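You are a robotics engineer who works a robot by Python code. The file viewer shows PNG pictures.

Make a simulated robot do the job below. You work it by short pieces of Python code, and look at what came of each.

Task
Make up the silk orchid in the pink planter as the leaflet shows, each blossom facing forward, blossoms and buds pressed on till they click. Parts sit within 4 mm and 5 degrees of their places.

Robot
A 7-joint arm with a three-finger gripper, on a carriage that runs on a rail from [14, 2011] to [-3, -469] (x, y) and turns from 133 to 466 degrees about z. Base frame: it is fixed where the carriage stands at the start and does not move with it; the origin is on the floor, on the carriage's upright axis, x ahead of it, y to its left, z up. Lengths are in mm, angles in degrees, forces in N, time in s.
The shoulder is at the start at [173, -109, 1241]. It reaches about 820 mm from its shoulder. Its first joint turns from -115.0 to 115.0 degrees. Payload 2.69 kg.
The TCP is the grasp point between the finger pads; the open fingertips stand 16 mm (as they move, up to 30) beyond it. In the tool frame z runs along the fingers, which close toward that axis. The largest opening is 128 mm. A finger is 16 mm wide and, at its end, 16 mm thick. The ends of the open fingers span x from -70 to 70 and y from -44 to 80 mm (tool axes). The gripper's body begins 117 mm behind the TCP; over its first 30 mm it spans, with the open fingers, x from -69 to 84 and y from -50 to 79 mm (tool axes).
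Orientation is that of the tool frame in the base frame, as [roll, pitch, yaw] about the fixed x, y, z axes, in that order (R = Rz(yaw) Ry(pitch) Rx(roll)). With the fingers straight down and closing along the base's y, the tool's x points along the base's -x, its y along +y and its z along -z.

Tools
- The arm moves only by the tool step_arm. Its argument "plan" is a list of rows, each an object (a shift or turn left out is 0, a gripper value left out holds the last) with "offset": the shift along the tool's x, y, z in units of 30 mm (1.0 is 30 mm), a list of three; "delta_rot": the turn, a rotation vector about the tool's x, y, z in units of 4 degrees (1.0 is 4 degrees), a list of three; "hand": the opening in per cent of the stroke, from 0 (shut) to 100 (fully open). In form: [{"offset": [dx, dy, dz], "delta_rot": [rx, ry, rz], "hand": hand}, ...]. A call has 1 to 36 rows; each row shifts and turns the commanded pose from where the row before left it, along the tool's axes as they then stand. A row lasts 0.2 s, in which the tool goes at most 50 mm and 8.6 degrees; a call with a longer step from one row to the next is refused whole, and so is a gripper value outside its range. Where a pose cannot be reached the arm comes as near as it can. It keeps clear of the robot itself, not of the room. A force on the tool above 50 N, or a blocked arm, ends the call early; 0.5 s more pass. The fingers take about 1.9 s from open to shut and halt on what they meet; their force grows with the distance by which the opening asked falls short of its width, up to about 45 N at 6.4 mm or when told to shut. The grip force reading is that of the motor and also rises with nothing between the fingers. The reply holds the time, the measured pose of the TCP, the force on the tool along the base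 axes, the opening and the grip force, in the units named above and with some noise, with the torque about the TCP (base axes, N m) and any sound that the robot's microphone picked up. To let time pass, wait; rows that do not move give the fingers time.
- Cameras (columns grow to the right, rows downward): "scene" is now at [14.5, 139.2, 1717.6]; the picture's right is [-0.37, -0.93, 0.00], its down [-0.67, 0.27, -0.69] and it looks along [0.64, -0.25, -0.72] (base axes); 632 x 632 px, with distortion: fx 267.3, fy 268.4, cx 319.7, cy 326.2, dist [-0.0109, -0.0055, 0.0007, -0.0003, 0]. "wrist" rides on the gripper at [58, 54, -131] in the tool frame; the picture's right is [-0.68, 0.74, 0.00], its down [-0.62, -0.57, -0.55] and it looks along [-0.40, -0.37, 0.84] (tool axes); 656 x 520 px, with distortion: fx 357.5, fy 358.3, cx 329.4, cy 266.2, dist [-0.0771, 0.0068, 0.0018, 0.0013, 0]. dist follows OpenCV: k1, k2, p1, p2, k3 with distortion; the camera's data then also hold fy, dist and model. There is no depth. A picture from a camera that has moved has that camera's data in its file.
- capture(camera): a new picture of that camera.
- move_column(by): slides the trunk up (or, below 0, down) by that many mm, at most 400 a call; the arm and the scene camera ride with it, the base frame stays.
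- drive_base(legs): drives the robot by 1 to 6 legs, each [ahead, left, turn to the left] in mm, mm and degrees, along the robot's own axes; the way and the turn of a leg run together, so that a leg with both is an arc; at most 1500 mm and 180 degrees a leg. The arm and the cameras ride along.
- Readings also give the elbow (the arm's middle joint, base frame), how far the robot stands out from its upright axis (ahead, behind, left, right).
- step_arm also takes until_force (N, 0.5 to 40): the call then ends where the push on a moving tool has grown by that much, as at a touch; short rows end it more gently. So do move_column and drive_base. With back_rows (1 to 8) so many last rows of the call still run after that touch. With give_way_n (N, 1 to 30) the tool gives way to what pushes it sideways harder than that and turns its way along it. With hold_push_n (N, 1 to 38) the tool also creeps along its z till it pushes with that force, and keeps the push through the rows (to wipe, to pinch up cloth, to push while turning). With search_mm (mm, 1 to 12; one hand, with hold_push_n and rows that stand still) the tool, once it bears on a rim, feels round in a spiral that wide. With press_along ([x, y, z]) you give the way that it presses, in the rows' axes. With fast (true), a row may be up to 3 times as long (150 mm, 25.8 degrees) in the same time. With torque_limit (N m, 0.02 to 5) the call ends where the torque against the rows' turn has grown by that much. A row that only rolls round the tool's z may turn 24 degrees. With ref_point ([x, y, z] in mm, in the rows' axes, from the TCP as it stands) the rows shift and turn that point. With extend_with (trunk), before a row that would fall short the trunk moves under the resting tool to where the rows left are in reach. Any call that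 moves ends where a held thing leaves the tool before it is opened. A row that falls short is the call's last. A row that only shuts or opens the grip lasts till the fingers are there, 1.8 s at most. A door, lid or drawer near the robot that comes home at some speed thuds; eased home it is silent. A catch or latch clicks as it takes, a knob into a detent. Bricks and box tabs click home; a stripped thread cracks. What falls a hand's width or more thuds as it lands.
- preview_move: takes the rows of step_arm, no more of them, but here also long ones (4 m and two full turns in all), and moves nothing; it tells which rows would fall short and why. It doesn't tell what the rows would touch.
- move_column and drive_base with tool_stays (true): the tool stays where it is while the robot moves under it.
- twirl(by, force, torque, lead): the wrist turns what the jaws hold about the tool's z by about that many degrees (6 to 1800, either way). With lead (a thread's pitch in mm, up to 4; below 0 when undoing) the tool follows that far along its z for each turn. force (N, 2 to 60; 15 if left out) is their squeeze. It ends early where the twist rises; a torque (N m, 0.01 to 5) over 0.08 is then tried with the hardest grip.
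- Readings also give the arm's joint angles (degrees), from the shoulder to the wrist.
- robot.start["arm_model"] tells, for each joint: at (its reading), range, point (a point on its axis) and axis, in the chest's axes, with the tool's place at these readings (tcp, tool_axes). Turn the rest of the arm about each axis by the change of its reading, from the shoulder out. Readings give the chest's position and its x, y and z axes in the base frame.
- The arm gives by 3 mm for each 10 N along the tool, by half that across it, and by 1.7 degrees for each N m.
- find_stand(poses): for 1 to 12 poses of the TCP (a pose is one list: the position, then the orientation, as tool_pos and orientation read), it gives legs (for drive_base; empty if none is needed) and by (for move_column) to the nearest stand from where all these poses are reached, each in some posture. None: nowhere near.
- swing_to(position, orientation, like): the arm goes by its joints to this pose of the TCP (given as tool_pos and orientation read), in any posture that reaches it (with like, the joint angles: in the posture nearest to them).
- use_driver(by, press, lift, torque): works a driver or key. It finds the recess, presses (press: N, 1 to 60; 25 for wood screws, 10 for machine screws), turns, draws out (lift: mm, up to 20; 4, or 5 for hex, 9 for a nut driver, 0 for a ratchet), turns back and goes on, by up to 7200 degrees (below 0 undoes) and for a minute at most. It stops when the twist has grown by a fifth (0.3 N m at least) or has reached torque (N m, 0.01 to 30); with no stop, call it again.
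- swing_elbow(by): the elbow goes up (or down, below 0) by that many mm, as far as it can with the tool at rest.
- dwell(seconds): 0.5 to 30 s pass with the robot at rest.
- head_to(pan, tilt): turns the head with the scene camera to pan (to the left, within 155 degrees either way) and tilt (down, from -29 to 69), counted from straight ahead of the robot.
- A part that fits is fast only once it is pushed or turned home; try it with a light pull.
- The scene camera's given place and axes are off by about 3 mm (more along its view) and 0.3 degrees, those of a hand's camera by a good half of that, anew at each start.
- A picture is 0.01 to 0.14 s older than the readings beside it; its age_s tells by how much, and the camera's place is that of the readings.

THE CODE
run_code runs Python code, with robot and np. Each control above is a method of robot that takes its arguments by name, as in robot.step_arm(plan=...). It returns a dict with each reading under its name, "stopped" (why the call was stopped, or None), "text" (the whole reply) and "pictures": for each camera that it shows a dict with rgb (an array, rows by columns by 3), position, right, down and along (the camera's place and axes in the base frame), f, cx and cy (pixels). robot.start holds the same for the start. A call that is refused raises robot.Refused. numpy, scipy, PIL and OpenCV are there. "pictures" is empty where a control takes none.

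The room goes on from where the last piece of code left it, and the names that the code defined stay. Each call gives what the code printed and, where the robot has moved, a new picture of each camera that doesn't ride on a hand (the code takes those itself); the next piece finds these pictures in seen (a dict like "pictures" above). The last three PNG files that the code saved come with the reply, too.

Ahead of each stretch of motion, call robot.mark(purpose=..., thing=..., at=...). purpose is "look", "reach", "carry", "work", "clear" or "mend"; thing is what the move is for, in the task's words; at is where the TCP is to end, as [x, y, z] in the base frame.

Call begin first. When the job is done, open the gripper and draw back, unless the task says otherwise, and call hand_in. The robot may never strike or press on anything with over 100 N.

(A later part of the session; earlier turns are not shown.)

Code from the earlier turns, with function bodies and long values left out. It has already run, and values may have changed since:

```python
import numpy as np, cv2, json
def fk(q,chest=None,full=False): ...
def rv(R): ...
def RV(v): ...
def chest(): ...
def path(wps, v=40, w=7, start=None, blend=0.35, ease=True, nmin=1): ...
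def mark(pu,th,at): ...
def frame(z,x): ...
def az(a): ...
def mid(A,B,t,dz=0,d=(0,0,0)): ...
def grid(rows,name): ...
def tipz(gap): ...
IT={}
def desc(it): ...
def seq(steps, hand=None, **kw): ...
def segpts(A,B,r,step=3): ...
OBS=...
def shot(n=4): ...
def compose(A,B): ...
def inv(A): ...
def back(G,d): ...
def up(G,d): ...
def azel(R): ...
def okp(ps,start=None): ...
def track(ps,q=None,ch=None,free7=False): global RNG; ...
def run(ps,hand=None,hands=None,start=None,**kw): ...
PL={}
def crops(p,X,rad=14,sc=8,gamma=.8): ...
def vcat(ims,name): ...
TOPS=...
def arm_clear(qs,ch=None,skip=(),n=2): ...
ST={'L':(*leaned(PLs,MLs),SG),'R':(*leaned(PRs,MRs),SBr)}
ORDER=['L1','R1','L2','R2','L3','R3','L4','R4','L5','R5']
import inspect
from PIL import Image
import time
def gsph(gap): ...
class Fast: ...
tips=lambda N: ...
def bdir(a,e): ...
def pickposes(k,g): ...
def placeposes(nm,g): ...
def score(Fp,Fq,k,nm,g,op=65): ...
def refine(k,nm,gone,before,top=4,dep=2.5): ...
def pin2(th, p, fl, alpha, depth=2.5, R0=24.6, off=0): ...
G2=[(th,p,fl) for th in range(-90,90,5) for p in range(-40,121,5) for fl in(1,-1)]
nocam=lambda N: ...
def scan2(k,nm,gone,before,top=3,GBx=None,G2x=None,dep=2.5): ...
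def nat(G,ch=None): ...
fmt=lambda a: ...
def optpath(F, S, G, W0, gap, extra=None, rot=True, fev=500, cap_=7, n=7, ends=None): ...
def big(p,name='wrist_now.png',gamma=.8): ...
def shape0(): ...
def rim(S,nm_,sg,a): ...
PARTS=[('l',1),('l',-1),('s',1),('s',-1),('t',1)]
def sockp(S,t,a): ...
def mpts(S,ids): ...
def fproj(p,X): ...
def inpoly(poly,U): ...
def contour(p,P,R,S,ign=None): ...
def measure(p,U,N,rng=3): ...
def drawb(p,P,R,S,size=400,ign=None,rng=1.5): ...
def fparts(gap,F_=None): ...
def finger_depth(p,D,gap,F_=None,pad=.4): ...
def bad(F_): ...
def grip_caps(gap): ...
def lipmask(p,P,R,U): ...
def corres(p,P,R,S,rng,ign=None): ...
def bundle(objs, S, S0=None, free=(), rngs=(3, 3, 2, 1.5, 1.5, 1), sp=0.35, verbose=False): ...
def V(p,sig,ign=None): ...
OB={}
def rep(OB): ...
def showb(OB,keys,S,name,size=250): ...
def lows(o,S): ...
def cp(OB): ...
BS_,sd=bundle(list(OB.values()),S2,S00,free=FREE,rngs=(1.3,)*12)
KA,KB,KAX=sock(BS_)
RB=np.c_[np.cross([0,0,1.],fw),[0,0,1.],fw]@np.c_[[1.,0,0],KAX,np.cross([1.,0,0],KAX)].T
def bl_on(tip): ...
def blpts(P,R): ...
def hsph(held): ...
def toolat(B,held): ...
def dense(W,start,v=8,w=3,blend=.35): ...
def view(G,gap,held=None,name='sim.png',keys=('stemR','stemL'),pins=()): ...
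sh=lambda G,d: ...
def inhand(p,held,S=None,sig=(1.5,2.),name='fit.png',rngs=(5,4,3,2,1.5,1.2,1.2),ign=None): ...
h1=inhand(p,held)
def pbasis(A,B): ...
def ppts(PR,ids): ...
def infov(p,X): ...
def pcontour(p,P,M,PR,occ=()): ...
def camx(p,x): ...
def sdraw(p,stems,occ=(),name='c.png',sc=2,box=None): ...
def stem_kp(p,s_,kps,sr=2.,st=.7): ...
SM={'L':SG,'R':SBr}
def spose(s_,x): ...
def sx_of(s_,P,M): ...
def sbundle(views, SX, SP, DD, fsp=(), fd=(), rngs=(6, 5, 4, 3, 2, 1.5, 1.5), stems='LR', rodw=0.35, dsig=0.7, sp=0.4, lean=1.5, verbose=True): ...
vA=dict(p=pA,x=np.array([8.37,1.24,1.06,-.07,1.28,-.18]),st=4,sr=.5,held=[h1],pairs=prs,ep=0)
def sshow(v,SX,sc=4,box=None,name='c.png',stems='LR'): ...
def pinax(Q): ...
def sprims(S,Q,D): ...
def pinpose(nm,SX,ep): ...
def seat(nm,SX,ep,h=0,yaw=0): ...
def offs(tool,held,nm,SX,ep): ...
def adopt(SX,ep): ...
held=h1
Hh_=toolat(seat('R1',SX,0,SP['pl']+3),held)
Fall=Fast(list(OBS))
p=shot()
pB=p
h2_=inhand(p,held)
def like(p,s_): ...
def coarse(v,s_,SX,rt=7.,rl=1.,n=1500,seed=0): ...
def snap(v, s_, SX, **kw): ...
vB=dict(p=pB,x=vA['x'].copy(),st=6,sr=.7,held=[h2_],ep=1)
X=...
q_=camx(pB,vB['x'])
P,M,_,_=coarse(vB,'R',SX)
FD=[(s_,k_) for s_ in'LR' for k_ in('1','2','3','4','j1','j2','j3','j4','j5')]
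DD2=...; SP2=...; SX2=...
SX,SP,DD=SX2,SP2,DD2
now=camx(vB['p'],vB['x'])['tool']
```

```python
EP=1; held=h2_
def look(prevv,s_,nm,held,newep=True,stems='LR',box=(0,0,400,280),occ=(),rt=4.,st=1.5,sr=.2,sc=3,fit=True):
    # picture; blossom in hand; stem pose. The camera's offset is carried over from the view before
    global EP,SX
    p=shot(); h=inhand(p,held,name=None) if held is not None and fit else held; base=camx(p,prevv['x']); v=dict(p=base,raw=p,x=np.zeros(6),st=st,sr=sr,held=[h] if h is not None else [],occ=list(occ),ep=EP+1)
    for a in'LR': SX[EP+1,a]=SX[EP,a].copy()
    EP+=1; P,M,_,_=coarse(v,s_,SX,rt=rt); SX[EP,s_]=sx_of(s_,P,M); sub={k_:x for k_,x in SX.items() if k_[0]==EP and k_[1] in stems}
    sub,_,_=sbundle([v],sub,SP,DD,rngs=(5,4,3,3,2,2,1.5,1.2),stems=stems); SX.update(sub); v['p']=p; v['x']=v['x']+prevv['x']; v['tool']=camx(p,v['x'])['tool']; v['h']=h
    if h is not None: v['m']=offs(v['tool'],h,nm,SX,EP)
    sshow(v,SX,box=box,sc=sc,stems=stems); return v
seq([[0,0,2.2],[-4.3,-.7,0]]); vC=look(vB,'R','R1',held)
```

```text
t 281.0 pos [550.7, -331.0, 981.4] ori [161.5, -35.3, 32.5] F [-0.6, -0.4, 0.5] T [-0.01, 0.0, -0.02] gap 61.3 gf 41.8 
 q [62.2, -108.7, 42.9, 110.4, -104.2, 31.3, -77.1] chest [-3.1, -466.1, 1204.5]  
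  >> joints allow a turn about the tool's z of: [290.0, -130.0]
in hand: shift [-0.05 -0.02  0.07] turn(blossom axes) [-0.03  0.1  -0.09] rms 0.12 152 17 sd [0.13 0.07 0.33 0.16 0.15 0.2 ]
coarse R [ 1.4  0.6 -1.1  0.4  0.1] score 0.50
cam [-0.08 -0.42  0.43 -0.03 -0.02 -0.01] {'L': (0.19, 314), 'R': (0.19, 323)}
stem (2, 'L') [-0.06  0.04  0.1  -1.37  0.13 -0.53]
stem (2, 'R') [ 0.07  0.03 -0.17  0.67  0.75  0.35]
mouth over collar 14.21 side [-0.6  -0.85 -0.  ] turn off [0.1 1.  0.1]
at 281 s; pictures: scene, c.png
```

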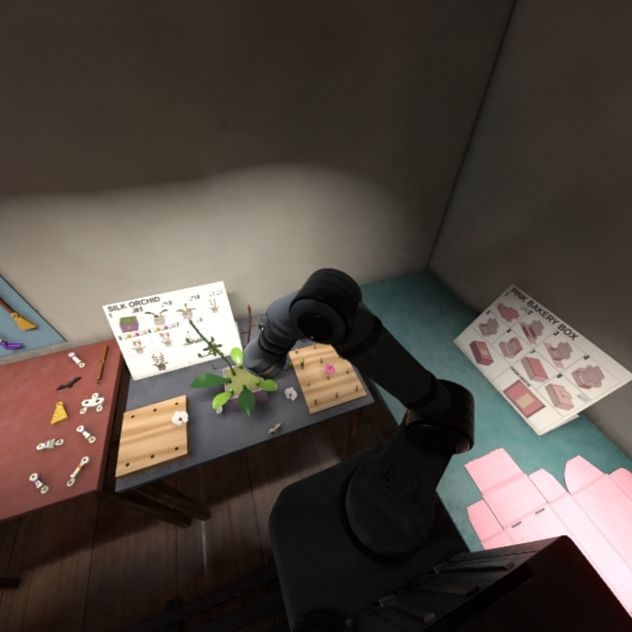

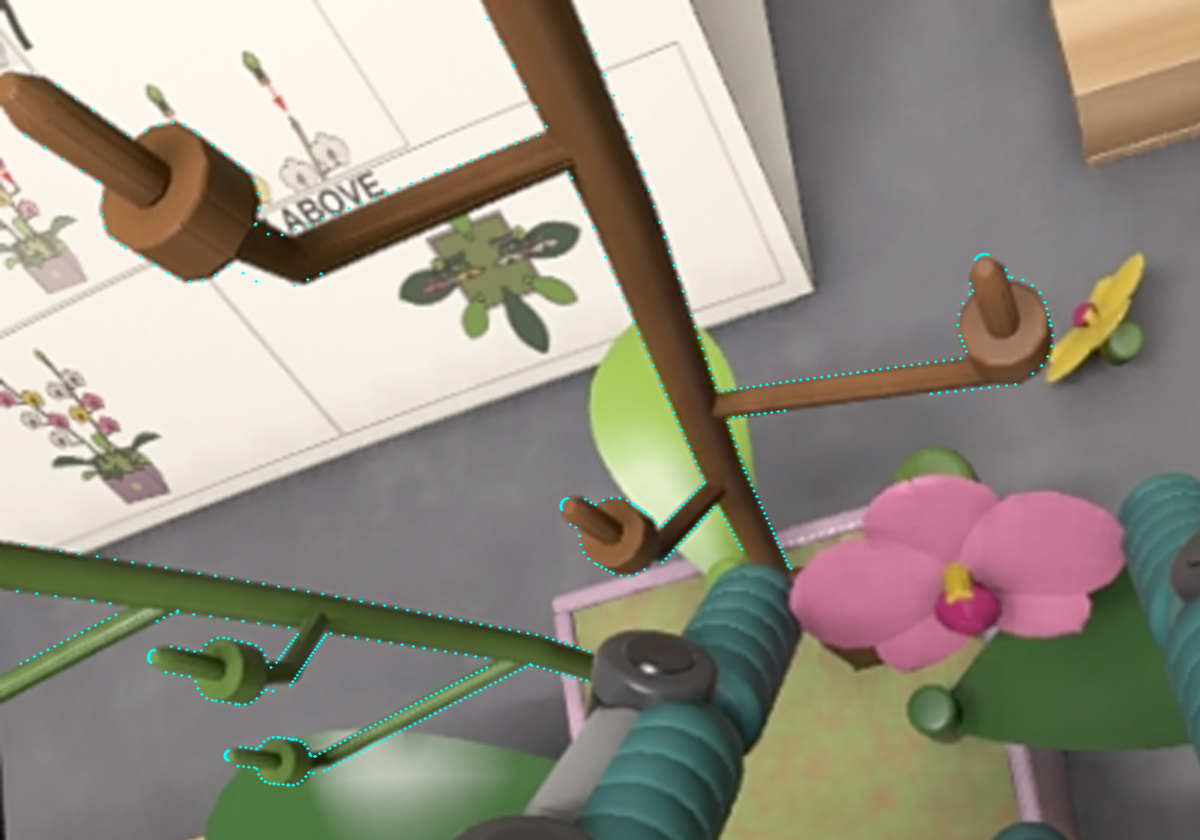

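```python
def watch(s_,n=10,box=(20,30,100,100),dt=.1):
    out=[]
    for i in range(n):
        r=robot.capture(camera='wrist'); q_=r['pictures']['wrist']; L_=like(q_,s_)[box[1]:box[3],box[0]:box[2]]; yy,xx=np.mgrid[:L_.shape[0],:L_.shape[1]]; out.append((r.get('time_s'),round(float((xx*L_).sum()/L_.sum()),2),round(float((yy*L_).sum()/L_.sum()),2),r.get('force'))); time.sleep(dt)
    for o in out: print(o)
watch('R',box=(310,70,365,135))
```

```text
(None, 22.23, 40.68, None)
(None, 22.26, 40.72, None)
(None, 22.33, 40.69, None)
(None, 22.25, 40.71, None)
(None, 22.16, 40.7, None)
(None, 22.33, 40.69, None)
(None, 22.19, 40.73, None)
(None, 22.2, 40.71, None)
(None, 22.23, 40.72, None)
(None, 22.31, 40.7, None)
at 281 s; pictures: none, as the robot has not moved
```

```python
z=pinpose('R1',SX,EP)[1]; mark('work','magenta blossom',toolat(seat('R1',SX,EP),held)[0])
r=seq([np.array([.6,.85,0])-z*1]+[-z*2]*7+[-z*1],until_force=3); print(r['text']); vD=look(vC,'R','R1',held)
```

```text
t 283.5 pos [550.1, -328.0, 969.1] ori [161.5, -35.4, 32.4] F [0.2, 0.6, 0.2] T [0.01, -0.1, 0.02] gap 61.3 gf 41.8 
 q [63.5, -110.1, 45.6, 108.9, -106.7, 31.6, -74.3] chest [-3.2, -466.2, 1204.5] STOP stopped in row 9: the force on the tool changed by as much as was asked; the commanded pose now lies on the row's line, as far along as the tool got
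  >> joints allow a turn about the tool's z of: [280.0, -130.0]
  >> heard: snap
  >> stopped in row 9: the force on the tool changed by as much as was asked; the commanded pose now lies on the row's line, as far along as the tool got
time_s: 283.5
tool_pos: [550.1, -328.0, 969.1]
orientation: [161.5, -35.4, 32.4]
force: [0.2, 0.6, 0.2]
ft_torque: [0.01, -0.1, 0.02]
finger_gap: 61.3
gripper_force: 41.8
joint angles: [63.5, -110.1, 45.6, 108.9, -106.7, 31.6, -74.3]
elbow: [283.5, -432.0, 1379.5]
joints allow a turn about the tool's z of: [280.0, -130.0]
trunk travel left (down, up): [-821.0, 169.0]
robot x, y, heading: [-6.9, -462.2, 1.3]
stands out: [600.0, 218.0, 2690.0, 234.0]
chest position: [-3.2, -466.2, 1204.5]
chest axes: [[0.9998, 0.0216, 0.0001], [-0.0216, 0.9998, 0.0], [-0.0001, 0.0, 1.0]]
head pan, tilt: [-21.6, 46.4]
heard: snap
stopped in row 9: the force on the tool changed by as much as was asked; the commanded pose now lies on the row's line, as far along as the tool got
in hand: shift [-0.05  0.    0.03] turn(blossom axes) [ 0.33  0.15 -0.05] rms 0.17 152 18 sd [0.14 0.07 0.35 0.17 0.16 0.21]
coarse R [1.3 0.6 0.7 0.1 0.2] score 0.52
cam [-0.51  0.2  -1.14 -0.02  0.06  0.  ] {'L': (0.19, 311), 'R': (0.18, 297)}
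stem (3, 'L') [-0.11 -0.03  0.24 -1.4  -0.01 -0.46]
stem (3, 'R') [ 0.2  -0.   -0.06  0.49  0.81  0.51]
mouth over collar 1.64 side [-1.29 -0.    0.02] turn off [0.2 0.4 0.1]
at 284 s; pictures: scene, c.png
```

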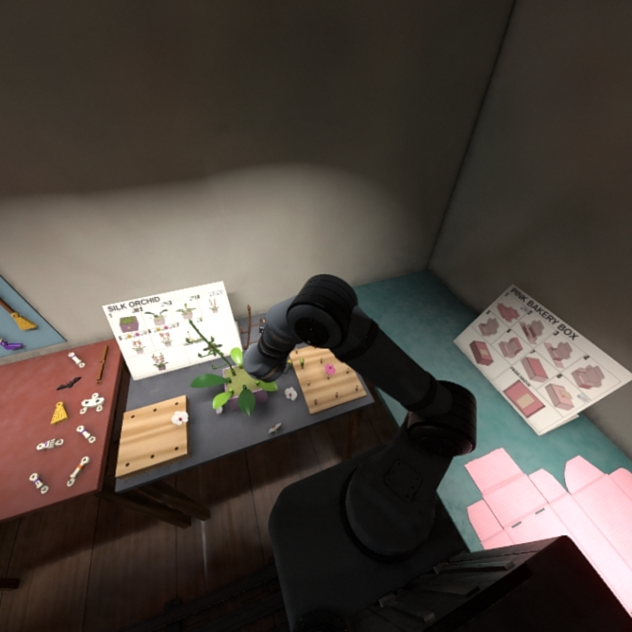

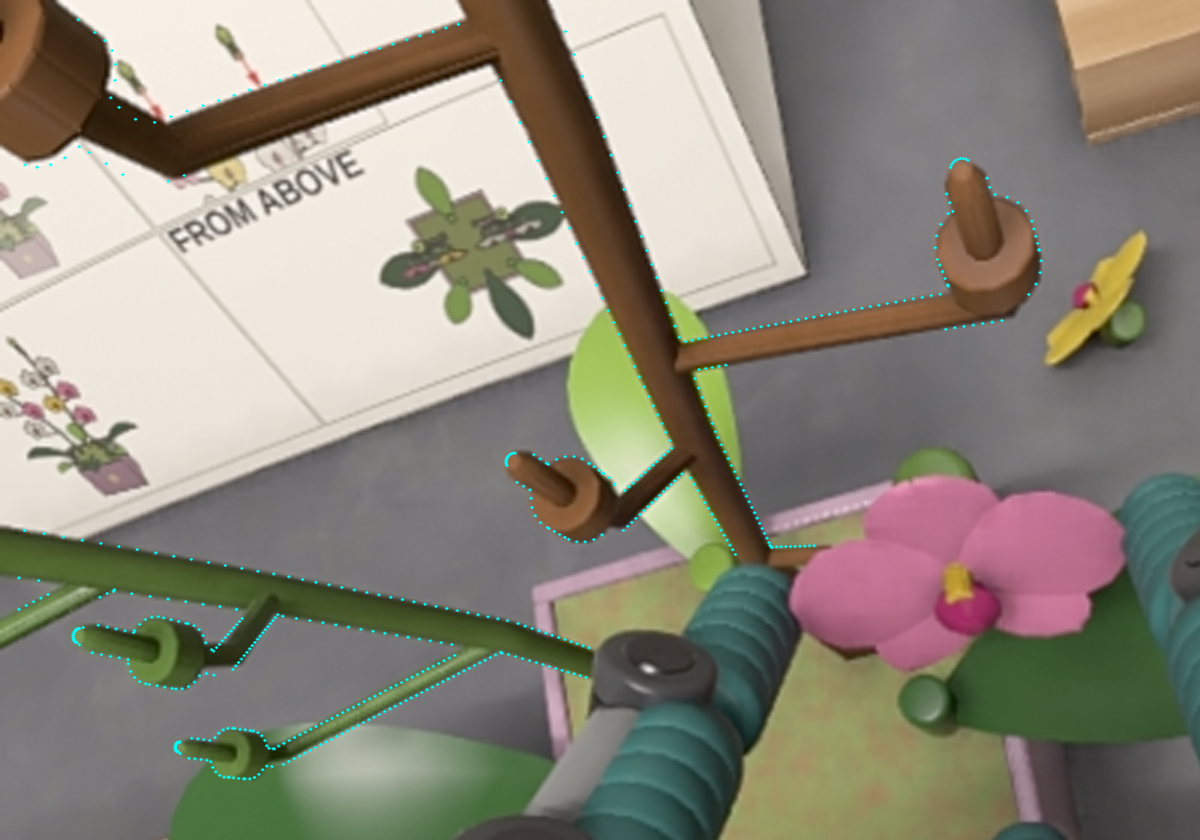

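```python
r=seq([z*1.2,z*1.2,[0,0,0],[0,0,0]],until_force=2.5); vE=look(vD,'R','R1',held); print(vE['tool'][0]-vD['tool'][0])
```

```text
t 284.5 pos [550.9, -328.7, 971.3] ori [161.4, -35.4, 32.5] F [-0.3, 0.0, -0.4] T [0.05, -0.04, -0.02] gap 61.3 gf 41.7 
 q [63.1, -109.6, 45.0, 109.3, -106.1, 31.4, -74.9] chest [-3.0, -466.1, 1204.6]  
  >> mean force: [-0.03, 0.58, -0.22]
  >> joints allow a turn about the tool's z of: [280.0, -130.0]
in hand: shift [-0.    0.03 -0.11] turn(blossom axes) [ 0.53  0.17 -0.09] rms 0.15 152 18 sd [0.14 0.07 0.36 0.17 0.15 0.21]
coarse R [-0.2  0.5  0.3  0.6  0.2] score 0.51
cam [ 0.77 -0.01 -0.46  0.09 -0.07 -0.05] {'L': (0.2, 305), 'R': (0.18, 301)}
stem (4, 'L') [-0.27 -0.16 -0.76 -1.32 -0.   -0.55]
stem (4, 'R') [0.14 0.16 0.84 0.51 0.94 0.5 ]
mouth over collar 1.83 side [-1.31 -0.01  0.02] turn off [0.3 0.3 0.1]
[0.23 0.13 1.07]
at 285 s; pictures: scene, c.png
```

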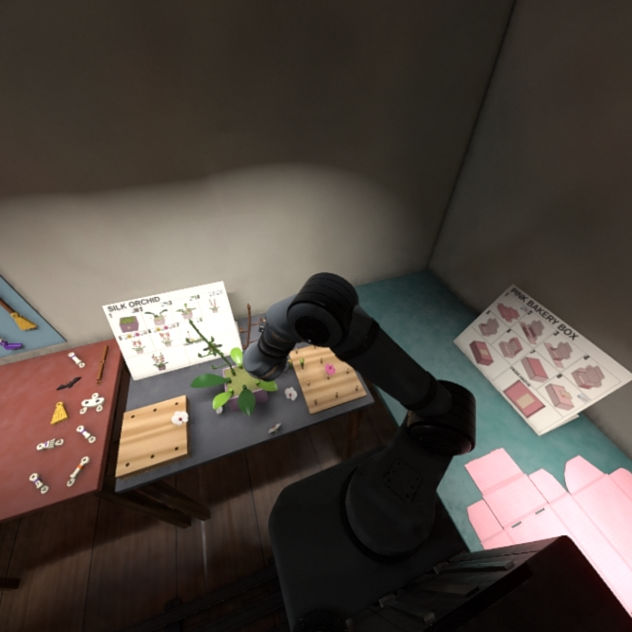

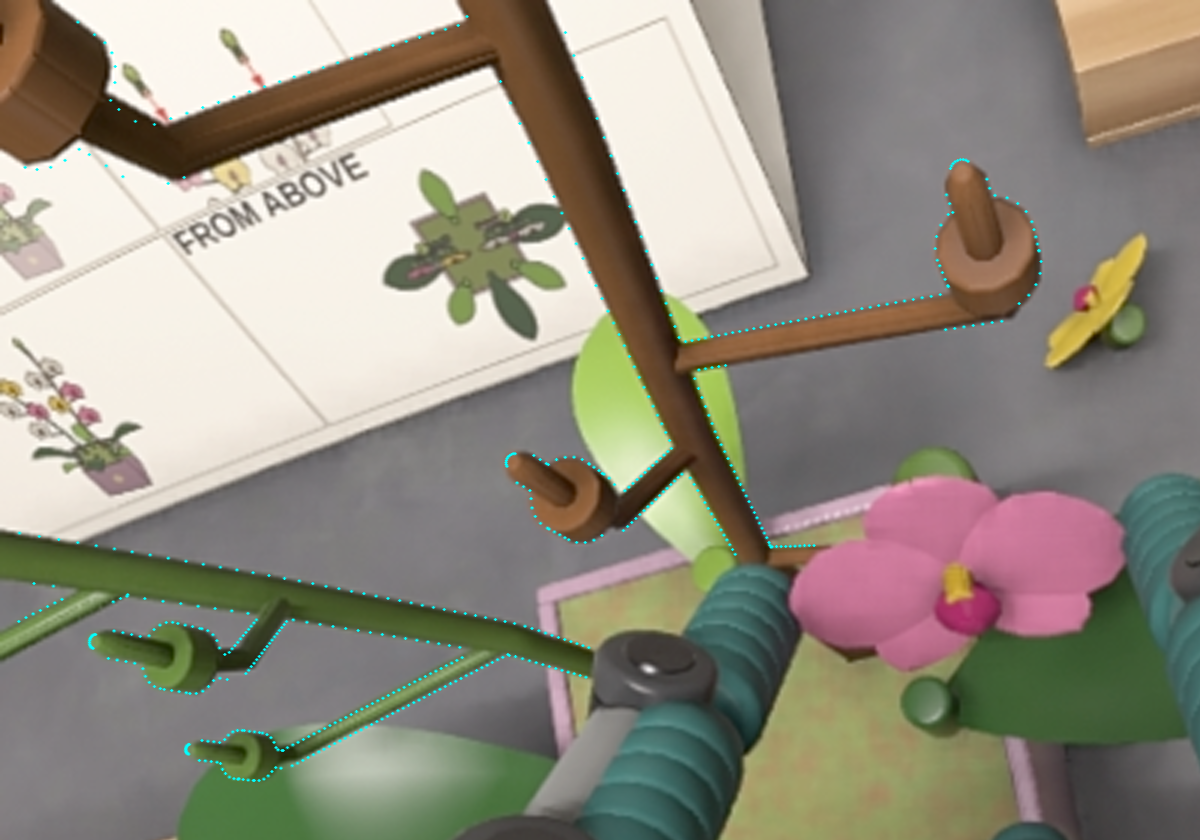

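```python
r=seq([-z*1.5,-z*1.5,-z*1.],until_force=3); vF=look(vE,'R','R1',held); adopt(SX,EP); DONE=['R1']; GONE=['m1']; OBS['R1']=PL['R1']
_rimall=np.concatenate([rim(BS_,*pt,np.linspace(0,6.28,60)) for pt in PARTS])
def width(th): s_=_rimall@az(th); return s_.max()-s_.min(),(s_.max()+s_.min())/2
def cgap(th): return round(2*((width(th)[0]+16)/1.732-8)-.2,1)
print([(th,cgap(th),round(width(th)[1],1)) for th in range(-90,91,10)])
def pin2(th,p,fl,alpha,depth=2.5,off=0):
    U=az(th+90); Z=np.array([0,0,1.]); c_,s_=np.cos(np.radians(p)),np.sin(np.radians(p)); b=c_*Z+s_*U; f=fl*(c_*U-s_*Z); w,c=width(th); r=(w+16)/1.732
    R=frame(-b,f)@frame([0,0,1],az(alpha)).T
    return az(th)*c+Z*1.3-R@(-az(alpha)*(r/2-off)+np.array([0,0,tipz(60)-depth])),R
GB2=[pin2(th,p,fl,90) for th,p,fl in G2]
src=inspect.getsource(scan2).replace(',65,',',66,').replace(',65)',',66)').replace(',62,',',64,').replace(',58,',',60,'); exec(src)
def placeposes(nm,g): G=compose(seat(nm,SX,EP),g); return G,[G,back(G,12),back(G,30)],[up(G,8),up(G,16)]
def bl_on(tip): return np.array(tip)-[0,0,11.5]-RB@KA,RB
# w4 and the others from the last pictures
o=dict(P=IT['w4']['P'].copy(),R=IT['w4']['R'].copy(),views=[V(camx(vA['p'],vA['x']),1.),V(camx(vB['p'],vB['x']),1.)],surf=802.5); bundle([o],BS_,rngs=(6,5,4,3,2,1.5,1.5)); OB['w4']=o; rep({'w4':o}); print(desc(IT['w4'])); IT['w4']['P'],IT['w4']['R']=o['P'].copy(),o['R'].copy(); OBS['w4']=blpts(o['P'],o['R'])
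t=time.time()
for a_ in [('y2','R2',['m1'],['R1']),('w4','L1',['m1'],['R1','R2']),('w2','L1',['m1'],['R1','R2']),('w1','L1',['m1'],['R1','R2']),('m4','L2',['m1','y2'],['R1','L1','R2']),('m2','L2',['m1','y2'],['R1','L1','R2']),('m4','R3',['m1','y2'],ORDER[:4]),('m2','R3',['m4','m1'],ORDER[:4]),('m3','R3',['m4','m1','m2','y1','y2'],ORDER[:4]),('m3','L5',['m4','m1','m2','y1','y2'],ORDER[:8]),('w3','L3',[],ORDER[:4]),('w2','R4',['w4'],ORDER[:7]),('w1','R5',[],ORDER[:9]),('y1','L4',['m1','m4','y2','w1'],ORDER[:6])]:
    scan2(*a_,top=3)
print(time.time()-t)
```

```text
9.9), np.float64(-0.1)), (-10, np.float64(60.9), np.float64(-0.1)), (0, np.float64(61.3), np.float64(0.0)), (10, np.float64(60.9), np.float64(0.1)), (20, np.float64(59.9), np.float64(0.1)), (30, np.float64(58.4), np.float64(-0.1)), (40, np.float64(58.7), np.float64(-1.2)), (50, np.float64(58.1), np.float64(-2.2)), (60, np.float64(57.5), np.float64(-2.4)), (70, np.float64(58.1), np.float64(-1.5)), (80, np.float64(57.5), np.float64(-0.6)), (90, np.float64(55.7), np.float64(0.4))]
w4 P [527.69 -29.63 821.99] az -179.4 el 35.6 roll 8.6 [(0.08, 170, 28, np.float64(0.4)), (0.08, 110, 28, np.float64(0.8))]
P [527.1  -30.46 823.42] az 179.4 el 35.5 roll 9.4
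  y2 R2 9.5 th,p,fl [11. 50.] 1 place [162.  62.] pick [45. 85.] wr 728 cam [18, 22, 9] [(9.9, 'table', 'tip210'), (27.2, 'block', 'k1_330')] [(14.0, 'stemR', 'tip210')]
  y2 R2 9.5 th,p,fl [11. 61.] -1 place [148.  72.] pick [-135.   84.] wr 714 cam [22, 22, 22] [(9.9, 'table', 'tip330'), (40.3, 'leafB', 'camera')] [(13.6, 'stemR', 'tip330')]
  y2 R2 9.6 th,p,fl [11. 72.] -1 place [110.  79.] pick [-135.   73.] wr 672 cam [22, 18, 22] [(9.7, 'table', 'tip330'), (29.8, 'planter', 'k2_330')] [(9.6, 'stemR', 'mid330')]
  w4 L1 15.2 th,p,fl [-21. -18.] 1 place [173.  -4.] pick [177.  18.] wr 249 cam [22, 22, 22] [(15.7, 'leafboard', 'tip330'), (64.9, 'table', 'k1_210')] [(15.9, 'stemL', 'tip210')]
  w4 L1 8.4 th,p,fl [-14.  53.] -1 place [-158.   64.] pick [-119.   87.] wr 502 cam [22, 22, 22] [(8.8, 'leafboard', 'tip90'), (63.6, 'table', 'tip330')] [(7.8, 'stemL', 'k1_330')]
  w4 L1 5.5 th,p,fl [-2. 26.] 1 place [179.  39.] pick [172.  61.] wr 403 cam [22, 22, 22] [(5.5, 'leafboard', 'tip330'), (65.0, 'table', 'tip210')] [(4.3, 'stemL', 'k1_90')]
  w2 L1 0.7 th,p,fl [-5. -3.] 1 place [179.  10.] pick [118.  32.] wr 431 cam [22, -7, 22] [(0.7, 'planter', 'tip90'), (0.7, 'w4', 'k2_330')] [(7.9, 'stemL', 'tip90')]
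  w2 L1 -0.8 th,p,fl [35. 49.] -1 place [136.  48.] pick [54. 71.] wr 597 cam [22, -6, 22] [(-0.8, 'table', 'tip210'), (-0.7, 'leafL', 'mid210')] [(2.3, 'stemL', 'tip330')]
  w2 L1 -0.3 th,p,fl [-11.  42.] -1 place [-170.   54.] pick [164.  68.] wr 440 cam [22, 22, 22] [(-0.3, 'leafL', 'prox210'), (-0.3, 'table', 'tip330')] [(11.0, 'stemL', 'tip330')]
  w1 L1 7.1 th,p,fl [-18.  51.] -1 place [-154.   60.] pick [-177.   83.] wr 464 cam [22, 22, 18] [(7.1, 'leafFR', 'mid90'), (7.5, 'table', 'tip330')] [(7.4, 'stemL', 'k1_210')]
  w1 L1 5.4 th,p,fl [-14.  50.] -1 place [-160.   61.] pick [155.  84.] wr 471 cam [22, 22, 17] [(5.7, 'table', 'tip90'), (6.4, 'leafFR', 'mid90')] [(9.7, 'stemL', 'k1_330')]
  w1 L1 1.2 th,p,fl [-26. -25.] 1 place [169.  -9.] pick [121.  11.] wr 355 cam [-25, -30, 22] [(-25.3, 'leafF', 'camera'), (1.2, 'w3', 'prox210')] [(13.9, 'stemL', 'tip330')]
  m4 L2 6.6 th,p,fl [-21.  16.] 1 place [-175.   28.] pick [180.  50.] wr 568 cam [22, -19, 22] [(6.6, 'table', 'tip210'), (9.0, 'block', 'tip90')] [(5.4, 'R2', 'tip210')]
  m4 L2 -0.0 th,p,fl [-35.  48.] -1 place [-142.   49.] pick [-125.   71.] wr 677 cam [22, 22, 22] [(-0.0, 'table', 'tip330'), (0.7, 'pegboard', 'tip90')] [(6.6, 'stemL', 'k1_210')]
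  m4 L2 1.4 th,p,fl [ 5. 58.] -1 place [162.  70.] pick [84. 74.] wr 737 cam [22, 22, 22] [(1.4, 'table', 'tip210'), (2.1, 'pegboard', 'tip90')] [(2.1, 'R2', 'tip330')]
  m2 L2 -0.3 th,p,fl [ 52. -27.] 1 place [-160.   -3.] pick [-81.  77.] wr 578 cam [22, 22, 22] [(-0.1, 'pegboard', 'tip90'), (1.5, 'pegs', 'tip210')] [(4.0, 'L1', 'tip330')]
  m2 L2 -1.1 th,p,fl [ 50. -28.] -1 place [-160.   -5.] pick [-74.  77.] wr 607 cam [22, 22, -14] [(-1.1, 'pegboard', 'tip210'), (-1.1, 'pegs', 'tip330')] [(1.0, 'R2', 'tip90')]
  m2 L2 -4.0 th,p,fl [-75.  38.] -1 place [-142.   20.] pick [152.  70.] wr 466 cam [22, 22, 22] [(-4.0, 'pegboard', 'tip210'), (-0.3, 'pegs', 'tip210')] [(-5.3, 'stemL', 'tip210')]
  m4 R3 4.2 th,p,fl [-25.  18.] 1 place [-172.   30.] pick [-178.   52.] wr 575 cam [22, -17, 22] [(4.2, 'table', 'tip210'), (6.5, 'block', 'tip90')] [(5.2, 'stemR', 'tip90')]
  m4 R3 1.1 th,p,fl [ 5. 20.] 1 place [177.  34.] pick [166.  53.] wr 587 cam [22, -17, 22] [(1.1, 'table', 'tip330'), (3.4, 'block', 'tip90')] [(1.1, 'R2', 'tip330')]
  m4 R3 -0.0 th,p,fl [-35.  48.] -1 place [-140.   48.] pick [-125.   71.] wr 677 cam [22, 22, 22] [(-0.0, 'table', 'tip330'), (0.7, 'pegboard', 'tip90')] [(10.6, 'stemR', 'tip210')]
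  m2 R3 -0.3 th,p,fl [ 52. -27.] 1 place [-160.   -3.] pick [-81.  77.] wr 578 cam [22, 22, 22] [(-0.1, 'pegboard', 'tip90'), (1.5, 'pegs', 'tip210')] [(4.6, 'R2', 'tip330')]
  m2 R3 -1.6 th,p,fl [-83.  33.] 1 place [-146.   15.] pick [162.  76.] wr 489 cam [22, 22, 22] [(-1.6, 'pegboard', 'tip330'), (0.3, 'pegs', 'tip330')] [(-0.3, 'stemR', 'tip330')]
  m2 R3 -1.1 th,p,fl [ 50. -28.] -1 place [-160.   -5.] pick [-74.  77.] wr 607 cam [22, 22, 22] [(-1.1, 'pegboard', 'tip210'), (-1.1, 'pegs', 'tip330')] [(2.1, 'R2', 'tip210')]
  m3 R3 1.9 th,p,fl [-2. 85.] -1 place [-19.  81.] pick [103.  57.] wr 723 cam [22, 22, 22] [(2.0, 'table', 'tip330'), (2.2, 'block', 'tip90')] [(2.0, 'stemR', 'k1_210')]
  m3 R3 0.6 th,p,fl [ 5. 64.] 1 place [162.  78.] pick [90. 78.] wr 737 cam [22, 22, 22] [(0.7, 'table', 'tip90'), (1.7, 'block', 'k1_210')] [(0.7, 'stemR', 'mid90')]
  m3 R3 -1.3 th,p,fl [37. 51.] 1 place [134.  50.] pick [-118.   71.] wr 702 cam [14, 22, 22] [(-1.3, 'table', 'tip330'), (-0.5, 'pegboard', 'tip90')] [(-0.0, 'stemR', 'tip90')]
  m3 L5 4.3 th,p,fl [ 5. 89.] -1 place [26. 77.] pick [117.  55.] wr 682 cam [22, 22, 22] [(5.1, 'block', 'tip90'), (5.4, 'table', 'tip330')] [(4.3, 'L4', 'tip330')]
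  m3 L5 4.1 th,p,fl [26. 49.] 1 place [144.  53.] pick [-99.  78.] wr 734 cam [22, 22, 22] [(4.1, 'table', 'tip330'), (4.2, 'pegboard', 'tip90')] [(13.1, 'stemL', 'tip210')]
  m3 L5 3.9 th,p,fl [25. 89.] -1 place [67. 61.] pick [154.  55.] wr 604 cam [22, 8, 22] [(3.9, 'table', 'tip210'), (4.9, 'block', 'tip90')] [(3.9, 'stemL', 'k1_330')]
  w3 L3 9.4 th,p,fl [13. 79.] 1 place [81. 76.] pick [-154.   66.] wr 276 cam [22, 22, 22] [(10.4, 'table', 'tip330')] [(9.4, 'L2', 'tip210')]
  w3 L3 9.4 th,p,fl [13. 65.] -1 place [132.  72.] pick [-149.   80.] wr 375 cam [22, 22, 22] [(9.6, 'table', 'tip210'), (12.3, 'leafF', 'k2_90')] [(9.4, 'L2', 'tip330')]
  w3 L3 9.2 th,p,fl [13. 52.] 1 place [155.  62.] pick [-7. 86.] wr 406 cam [22, 22, 22] [(9.6, 'table', 'tip330'), (16.6, 'leafF', 'k2_210')] [(9.2, 'L2', 'tip210')]
  w2 R4 9.8 th,p,fl [14. -5.] 1 place [-179.    9.] pick [119.  30.] wr 428 cam [22, -21, 22] [(9.8, 'leafboard', 'k2_330'), (9.8, 'planter', 'tip90')] [(15.0, 'stemR', 'tip210')]
  w2 R4 -0.8 th,p,fl [35. 49.] -1 place [137.  50.] pick [54. 71.] wr 597 cam [22, -6, 22] [(-0.8, 'table', 'tip210'), (-0.7, 'leafL', 'mid210')] [(5.4, 'L4', 'k1_210')]
  w2 R4 -0.3 th,p,fl [-11.  42.] -1 place [-167.   54.] pick [164.  68.] wr 440 cam [22, 22, 22] [(-0.3, 'leafL', 'prox210'), (-0.3, 'table', 'tip330')] [(14.3, 'stemR', 'tip330')]
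  w1 R5 7.1 th,p,fl [-18.  51.] -1 place [-150.   60.] pick [-177.   83.] wr 464 cam [22, 22, 18] [(7.1, 'leafFR', 'mid90'), (7.5, 'table', 'tip90')] [(10.7, 'R4', 'tip210')]
  w1 R5 6.8 th,p,fl [-18.  82.] -1 place [-74.  70.] pick [-68.  62.] wr 554 cam [22, 22, 16] [(6.8, 'leafR', 'k2_210'), (6.8, 'table', 'tip330')] [(6.8, 'stemR', 'k1_210')]
  w1 R5 6.7 th,p,fl [-19.  46.] 1 place [-155.   56.] pick [160.  79.] wr 466 cam [22, 22, 22] [(6.7, 'leafFR', 'k2_330'), (6.7, 'table', 'tip210')] [(10.4, 'R4', 'tip330')]
  y1 L4 3.6 th,p,fl [-26.  74.] -1 place [-101.   66.] pick [-156.   68.] wr 543 cam [-19, 22, 22] [(-18.9, 'R1', 'camera'), (3.6, 'table', 'tip330')] [(12.1, 'stemL', 'k1_210')]
  y1 L4 3.2 th,p,fl [-26.  17.] 1 place [-173.   28.] pick [65. 50.] wr 703 cam [22, 14, -25] [(3.2, 'bud1', 'tip90'), (3.2, 'planter', 'prox210')] [(13.8, 'stemL', 'tip330')]
  y1 L4 3.6 th,p,fl [-25.  96.] -1 place [-53.  59.] pick [-139.   48.] wr 494 cam [22, 22, 22] [(3.6, 'pegboard', 'tip210'), (3.6, 'table', 'tip330')] [(2.9, 'stemL', 'k1_210')]
37.309964418411255
at 286 s; pictures: scene, c.png
```

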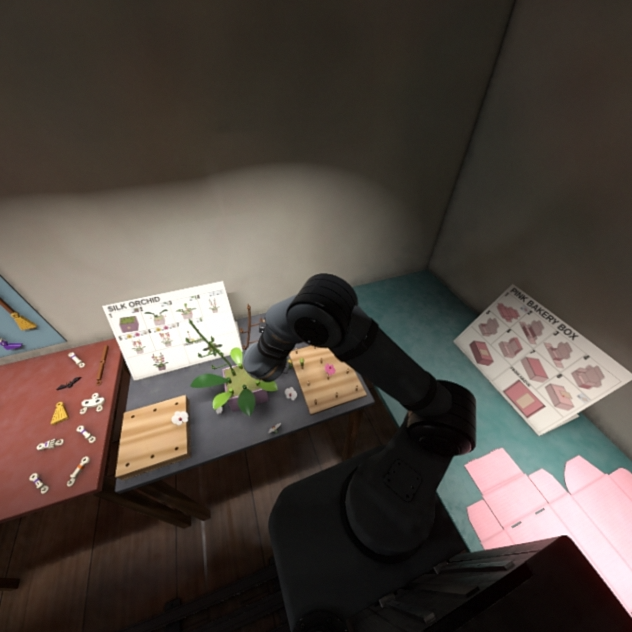

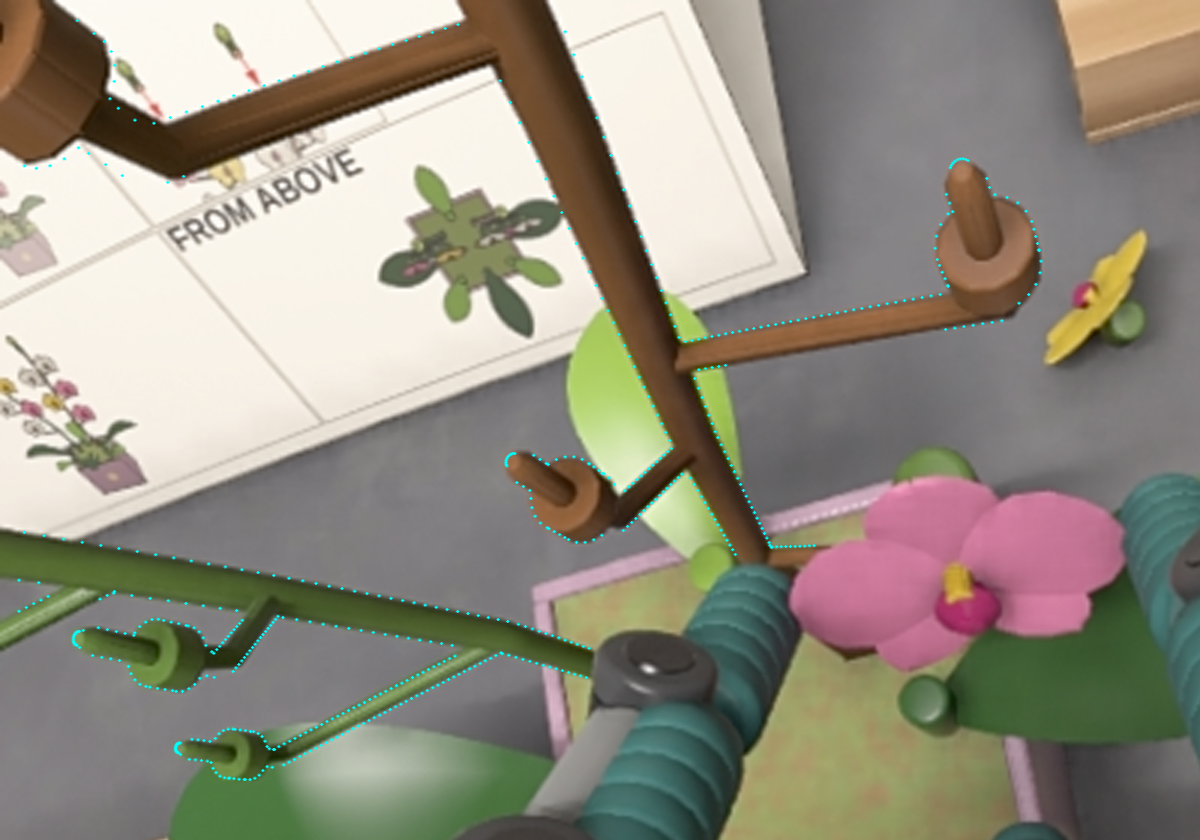

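```python
now=vF['tool']; OBS.pop('m1',None)
def thru(S,T,pts,fr=None):
    # waypoints at given places, the turn shared out along them
    d=np.cumsum([np.linalg.norm(np.array(b,float)-np.array(a,float)) for a,b in zip([S[0]]+list(pts),list(pts)+[T[0]])]); fr=fr if fr is not None else d[:-1]/d[-1]
    return [(np.array(p_,float),mid(S,T,f_)[1]) for p_,f_ in zip(pts,fr)]
k,nm='y2','R2'; Fall=Fast(list(OBS)); ims=[]
for th,p_,fl in[(11,61,-1),(11,66,-1),(11,54,1)]:
  for al in(90,210,330):
    g=pin2(th,p_,fl,al); G,A=pickposes(k,g); H,B,C_=placeposes(nm,g); B1=back(now,45); T=back(G,55)
    W=[B1]+thru(B1,T,[(520,-430,1010),(660,-455,960)])+[T,G]; tr=track(path(W,start=now),free7=True); Hp=sh(H,(-30,0,16)); U=up(G,70)
    W2=[U]+thru(U,Hp,[(670,-455,990),(520,-430,1040),(490,-330,1050)])+[Hp]; tr2=track(path(W2,start=G),q=tr[-1,:7],free7=True)
    print(p_,fl,al,len(tr),tr[-1].round(),len(tr2),tr2[-1].round(),'q7',np.r_[tr[:,6],tr2[:,6]].min().round(),np.r_[tr[:,6],tr2[:,6]].max().round(),'err',max(tr[:,7].max(),tr2[:,7].max()).round(1))
    if p_!=66: ims.append(view(Hp,61,inv(g),keys=('stemR','stemL','R1'),pins=['R2','R3','R4','L2']).resize((437,347)))
grid([ims[:3],ims[3:]],'sim.png')
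```

```text
61 -1 90 20 [   2.  -12.   90.   31. -159.  -64. -109.    0.] 23 [  73. -119.   70.   20. -164. -106. -193.    0.] q7 -193.0 -78.0 err 0.0
61 -1 210 23 [  3. -13.  90.  30. -14.  64. -83.   0.] 23 [  20.  -67.   30.  101.  -39.   56. -165.    0.] q7 -165.0 -75.0 err 0.0
61 -1 330 14 [   1.  -10.   89.   32.  -13.   63. -204.    0.] 23 [  13.  -58.   27.  106.  -39.   53. -284.    0.] q7 -284.0 -79.0 err 0.0
66 -1 90 20 [  15.  -28.   85.   41. -158.  -51. -114.    0.] 23 [  61. -107.   60.   38. -164.  -98. -194.    0.] q7 -194.0 -78.0 err 0.0
66 -1 210 23 [ 13. -24.  84.  44.  -4.  49. -81.   0.] 23 [  20.  -64.   33.   94.  -34.   63. -175.    0.] q7 -175.0 -74.0 err 0.0
66 -1 330 14 [  11.  -22.   84.   46.   -4.   48. -202.    0.] 23 [  17.  -60.   31.   97.  -34.   62. -294.    0.] q7 -294.0 -78.0 err 0.1
54 1 90 15 [   2.  -12.   89.   33.  -20.   69. -143.    0.] 23 [  13.  -58.   28.  106.  -47.   50. -217.    0.] q7 -217.0 -79.0 err 0.0
54 1 210 14 [ -15.   11.   89.   34. -162.  -69.  -50.    0.] 23 [-112.  104.   67.   23. -164.  -92. -176.   22.] q7 -176.0 -50.0 err 37.4
54 1 330 28 [   9.  -21.   94.   21. -159.  -77. -160.    0.] 23 [  70. -115.   77.    2. -164. -113. -253.    4.] q7 -253.0 -79.0 err 8.6
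at 286 s; pictures: sim.png
```

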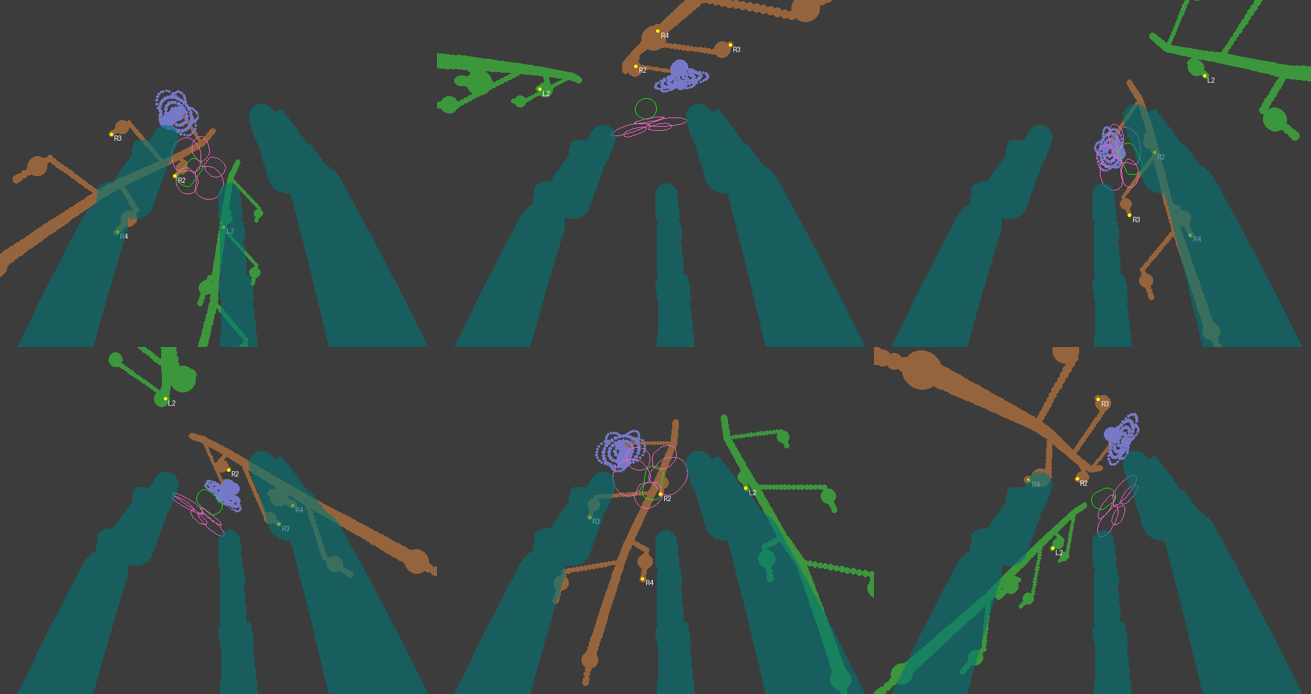

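```python
def check(W,start,gap,extra=None,q=None,F=None,lab='',v=40,w=7.3,skip=1):
    F=F or Fast(list(OBS)); ds=dense(W,start); ps=path(W,start=start,v=v,w=w); tr=track(ps,q=q)
    print(lab,len(ps),'rows; clear',F.why(ds[skip:],gap,extra=extra,n=4),'of',len(ds),'\n   q end',tr[-1].round(),'err %.1f'%tr[:,7].max(),'|q5|,|q7| max',np.abs(tr[:,[4,6]]).max(0).round(),'q6',tr[:,5].min().round(),tr[:,5].max().round(),'arm',arm_clear(tr[::2])); return ps,tr[-1,:7]
g=pin2(11,60,-1,210); G,A=pickposes(k,g); H,B,C_=placeposes(nm,g); B1=back(now,40); T=back(G,45); Fp=Fast([a for a in OBS if a!=k])
W=[B1]+thru(B1,T,[(525,-425,1010),(670,-440,945)],[.3,.8])+[T]; ps,q1=check(W,now,67,lab='reach'); print(Fp.why(A,68))
Hp=sh(H,(-18,0,17)); U=up(G,70); W2=[U]+thru(U,Hp,[(665,-450,985),(525,-425,1045),(500,-330,1055)],[.25,.6,.92])+[Hp]; ps2,q2=check(W2,G,61,extra=hsph(inv(g)),q=q1,F=Fp,lab='carry')
print(Fp.why(B+C_,65)); print(okp(ps[::2]+[G]+ps2[1::2]+[Hp,H],now))
```

```text
reach 21 rows; clear [(5.8, 'R1', 'tip90', 0), (8.4, 'stemR', 'palm', 31), (27.4, 'y2', 'tip330', 58), (54.7, 'table', 'tip90', 58)] of 60 
   q end [  8. -19.  82.  36. -15.  67. -82.   0.] err 0.0 |q5|,|q7| max [101.  91.] q6 31.0 67.0 arm [(18.4, 'stemR', 'fore2', 10), (102.3, 'R1', 'j6', 10)]
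[(9.9, 'table', 'tip90', 0), (29.9, 'planter', 'k2_90', 0), (34.5, 'leafR', 'camera', 0)]
carry 22 rows; clear [(11.9, 'table', 'held', 0), (13.9, 'stemR', 'held', 71)] of 73 
   q end [  21.  -67.   31.   99.  -40.   57. -165.    0.] err 0.0 |q5|,|q7| max [ 40. 165.] q6 55.0 69.0 arm [(9.4, 'stemR', 'fore2', 0), (91.8, 'R1', 'j6', 0)]
[(13.3, 'stemR', 'tip90', 0), (21.4, 'stemL', 'k1_330', 2), (252.7, 'table', 'tip210', 2)]
(True, 'every row is in reach')
at 286 s; pictures: scene
```

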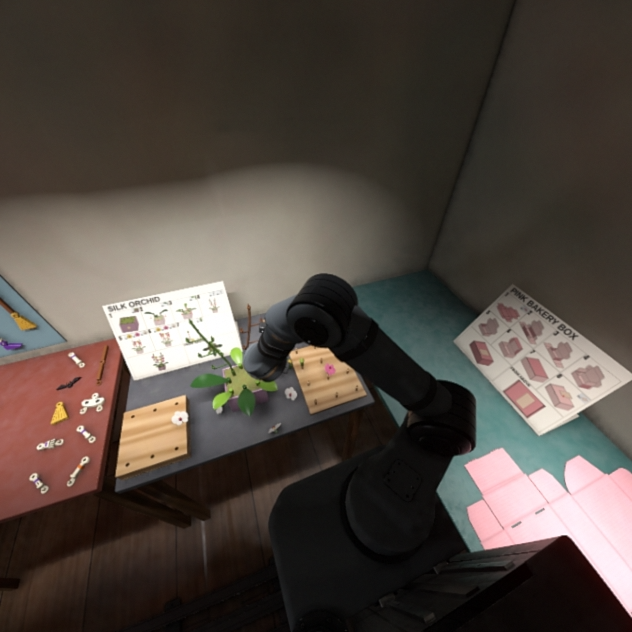

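```python
for th,p_ in[(11,60),(11,66),(14,68),(11,72),(16,72)]:
    g=pin2(th,p_,-1,210); G,A=pickposes(k,g); H,B,C_=placeposes(nm,g); T=back(G,45)
    W=[B1]+thru(B1,T,[(520,-445,1010),(665,-465,945)],[.3,.8])+[T,G]; print(th,p_,azel(G[1]),azel(H[1])); ps,q1=check(W,now,67,F=Fp,lab='reach',skip=6); print('   elbow/wrist',fk(q1,chest(),True)[2][[3,5]].round().tolist(),arm_clear([q1]))
    Hp=sh(H,(-18,0,17)); U=sh(G,(-5,-15,60)); W2=[U]+thru(U,Hp,[(655,-470,975),(520,-435,1045),(500,-330,1055)],[.2,.55,.92])+[Hp]; ps2,q2=check(W2,G,61,extra=hsph(inv(g)),q=q1,F=Fp,lab='carry'); print('   place',Fp.why(B+C_,65))
```

```text
11 60 (np.float64(-137.6), np.float64(84.9)) (np.float64(149.9), np.float64(71.4))
reach 22 rows; clear [(9.8, 'table', 'tip90', 63), (20.7, 'stemR', 'tip330', 5), (22.0, 'R1', 'tip330', 2), (30.4, 'planter', 'k2_90', 63)] of 70 
   q end [ -0.  -9.  93.  24. -16.  69. -85.   0.] err 0.0 |q5|,|q7| max [101.  93.] q6 30.0 69.0 arm [(10.6, 'stemR', 'fore2', 10), (90.9, 'R1', 'j6', 10)]
   elbow/wrist [[494.0, -407.0, 1157.0], [714.0, -366.0, 1083.0]] [(-0.4, 'stemR', 'fore2', 0), (83.6, 'R1', 'j6', 0)]
carry 23 rows; clear [(11.5, 'table', 'held', 0), (13.9, 'stemR', 'held', 73)] of 75 
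   q end [  20.  -65.   31.  100.  -40.   56. -165.    0.] err 0.0 |q5|,|q7| max [ 40. 165.] q6 54.0 66.0 arm [(13.3, 'stemR', 'fore2', 0), (91.0, 'R1', 'j6', 0)]
   place [(13.3, 'stemR', 'tip90', 0), (21.4, 'stemL', 'k1_330', 2), (252.7, 'table', 'tip210', 2)]
11 66 (np.float64(-136.1), np.float64(78.9)) (np.float64(136.0), np.float64(76.0))
reach 22 rows; clear [(9.7, 'table', 'tip90', 62), (20.8, 'stemR', 'tip330', 5), (22.2, 'R1', 'tip330', 2), (25.0, 'leafR', 'camera', 62)] of 69 
   q end [ 13. -25.  85.  44.  -5.  49. -81.   0.] err 0.0 |q5|,|q7| max [101.  96.] q6 25.0 49.0 arm [(27.4, 'stemR', 'fore2', 10), (81.0, 'R1', 'j6', 10)]
   elbow/wrist [[492.0, -434.0, 1197.0], [692.0, -388.0, 1080.0]] [(17.5, 'stemR', 'fore2', 0), (73.7, 'R1', 'j6', 0)]
carry 23 rows; clear [(11.5, 'table', 'held', 0), (13.9, 'stemR', 'held', 73)] of 75 
   q end [   8.  -49.   29.  102.  -36.   58. -172.    5.] err 5.4 |q5|,|q7| max [ 36. 172.] q6 50.0 62.0 arm [(28.5, 'stemR', 'fore2', 0), (82.3, 'R1', 'j6', 0)]
   place [(13.3, 'stemR', 'tip90', 0), (16.3, 'stemL', 'prox330', 0)]
14 68 (np.float64(-123.7), np.float64(76.7)) (np.float64(123.0), np.float64(75.0))
reach 22 rows; clear [(8.4, 'table', 'tip330', 62), (20.9, 'stemR', 'tip330', 5), (22.2, 'R1', 'tip330', 2), (29.3, 'm4', 'k1_330', 62)] of 69 
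   q end [ 14. -23.  85.  44.   1.  50. -88.   0.] err 0.0 |q5|,|q7| max [101. 104.] q6 23.0 50.0 arm [(39.7, 'stemR', 'fore2', 10), (88.4, 'R1', 'j6', 10)]
   elbow/wrist [[494.0, -444.0, 1196.0], [695.0, -405.0, 1078.0]] [(29.9, 'stemR', 'fore2', 0), (80.8, 'R1', 'j6', 0)]
carry 23 rows; clear [(11.5, 'table', 'held', 0), (13.9, 'stemR', 'held', 73)] of 75 
   q end [   4.  -46.   30.  101.  -38.   61. -172.   11.] err 10.5 |q5|,|q7| max [ 38. 172.] q6 50.0 67.0 arm [(40.2, 'stemR', 'fore2', 0), (89.2, 'R1', 'j6', 0)]
   place [(10.7, 'stemR', 'mid90', 1), (11.9, 'stemL', 'prox330', 0)]
11 72 (np.float64(-135.7), np.float64(72.9)) (np.float64(111.9), np.float64(79.2))
reach 22 rows; clear [(9.6, 'table', 'tip90', 62), (17.3, 'leafR', 'camera', 62), (20.6, 'stemR', 'tip330', 5), (22.4, 'R1', 'tip330', 2)] of 69 
   q end [ 20. -31.  80.  56.   9.  35. -86.   0.] err 0.0 |q5|,|q7| max [101. 103.] q6 19.0 35.0 arm [(33.7, 'stemR', 'fore2', 10), (73.0, 'R1', 'j6', 10)]
   elbow/wrist [[488.0, -451.0, 1218.0], [670.0, -410.0, 1074.0]] [(27.2, 'stemR', 'fore2', 0), (67.1, 'R1', 'j6', 0)]
carry 23 rows; clear [(11.5, 'table', 'held', 0), (13.9, 'stemR', 'held', 73), (24.4, 'leafR', 'camera', 0)] of 75 
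   q end [   8.  -49.   30.  100.  -35.   61. -172.   21.] err 20.9 |q5|,|q7| max [ 35. 172.] q6 36.0 67.0 arm [(35.0, 'stemR', 'fore2', 0), (75.1, 'R1', 'j6', 0)]
   place [(10.2, 'stemR', 'mid90', 0), (11.8, 'stemL', 'prox330', 0)]
16 72 (np.float64(-119.7), np.float64(72.4)) (np.float64(106.1), np.float64(74.7))
reach 22 rows; clear [(7.3, 'table', 'tip330', 61), (21.1, 'stemR', 'tip330', 5), (22.2, 'R1', 'tip330', 2), (26.6, 'm4', 'k1_330', 61)] of 68 
   q end [ 17. -25.  83.  49.  10.  45. -96.   0.] err 0.0 |q5|,|q7| max [101. 113.] q6 19.0 45.0 arm [(53.5, 'stemR', 'fore2', 10), (90.7, 'R1', 'j6', 10)]
   elbow/wrist [[494.0, -459.0, 1203.0], [688.0, -427.0, 1074.0]] [(44.7, 'stemR', 'fore2', 0), (84.2, 'R1', 'j6', 0)]
carry 23 rows; clear [(11.5, 'table', 'held', 0), (13.9, 'stemR', 'held', 73), (25.8, 'stemL', 'k2_330', 73)] of 75 
   q end [   1.  -43.   31.  100.  -40.   64. -172.   21.] err 20.9 |q5|,|q7| max [ 40. 172.] q6 45.0 71.0 arm [(53.2, 'stemR', 'fore2', 0), (91.4, 'R1', 'j6', 0)]
   place [(6.3, 'stemR', 'mid90', 1), (6.5, 'stemL', 'prox330', 0)]
at 286 s; pictures: none, as the robot has not moved
```

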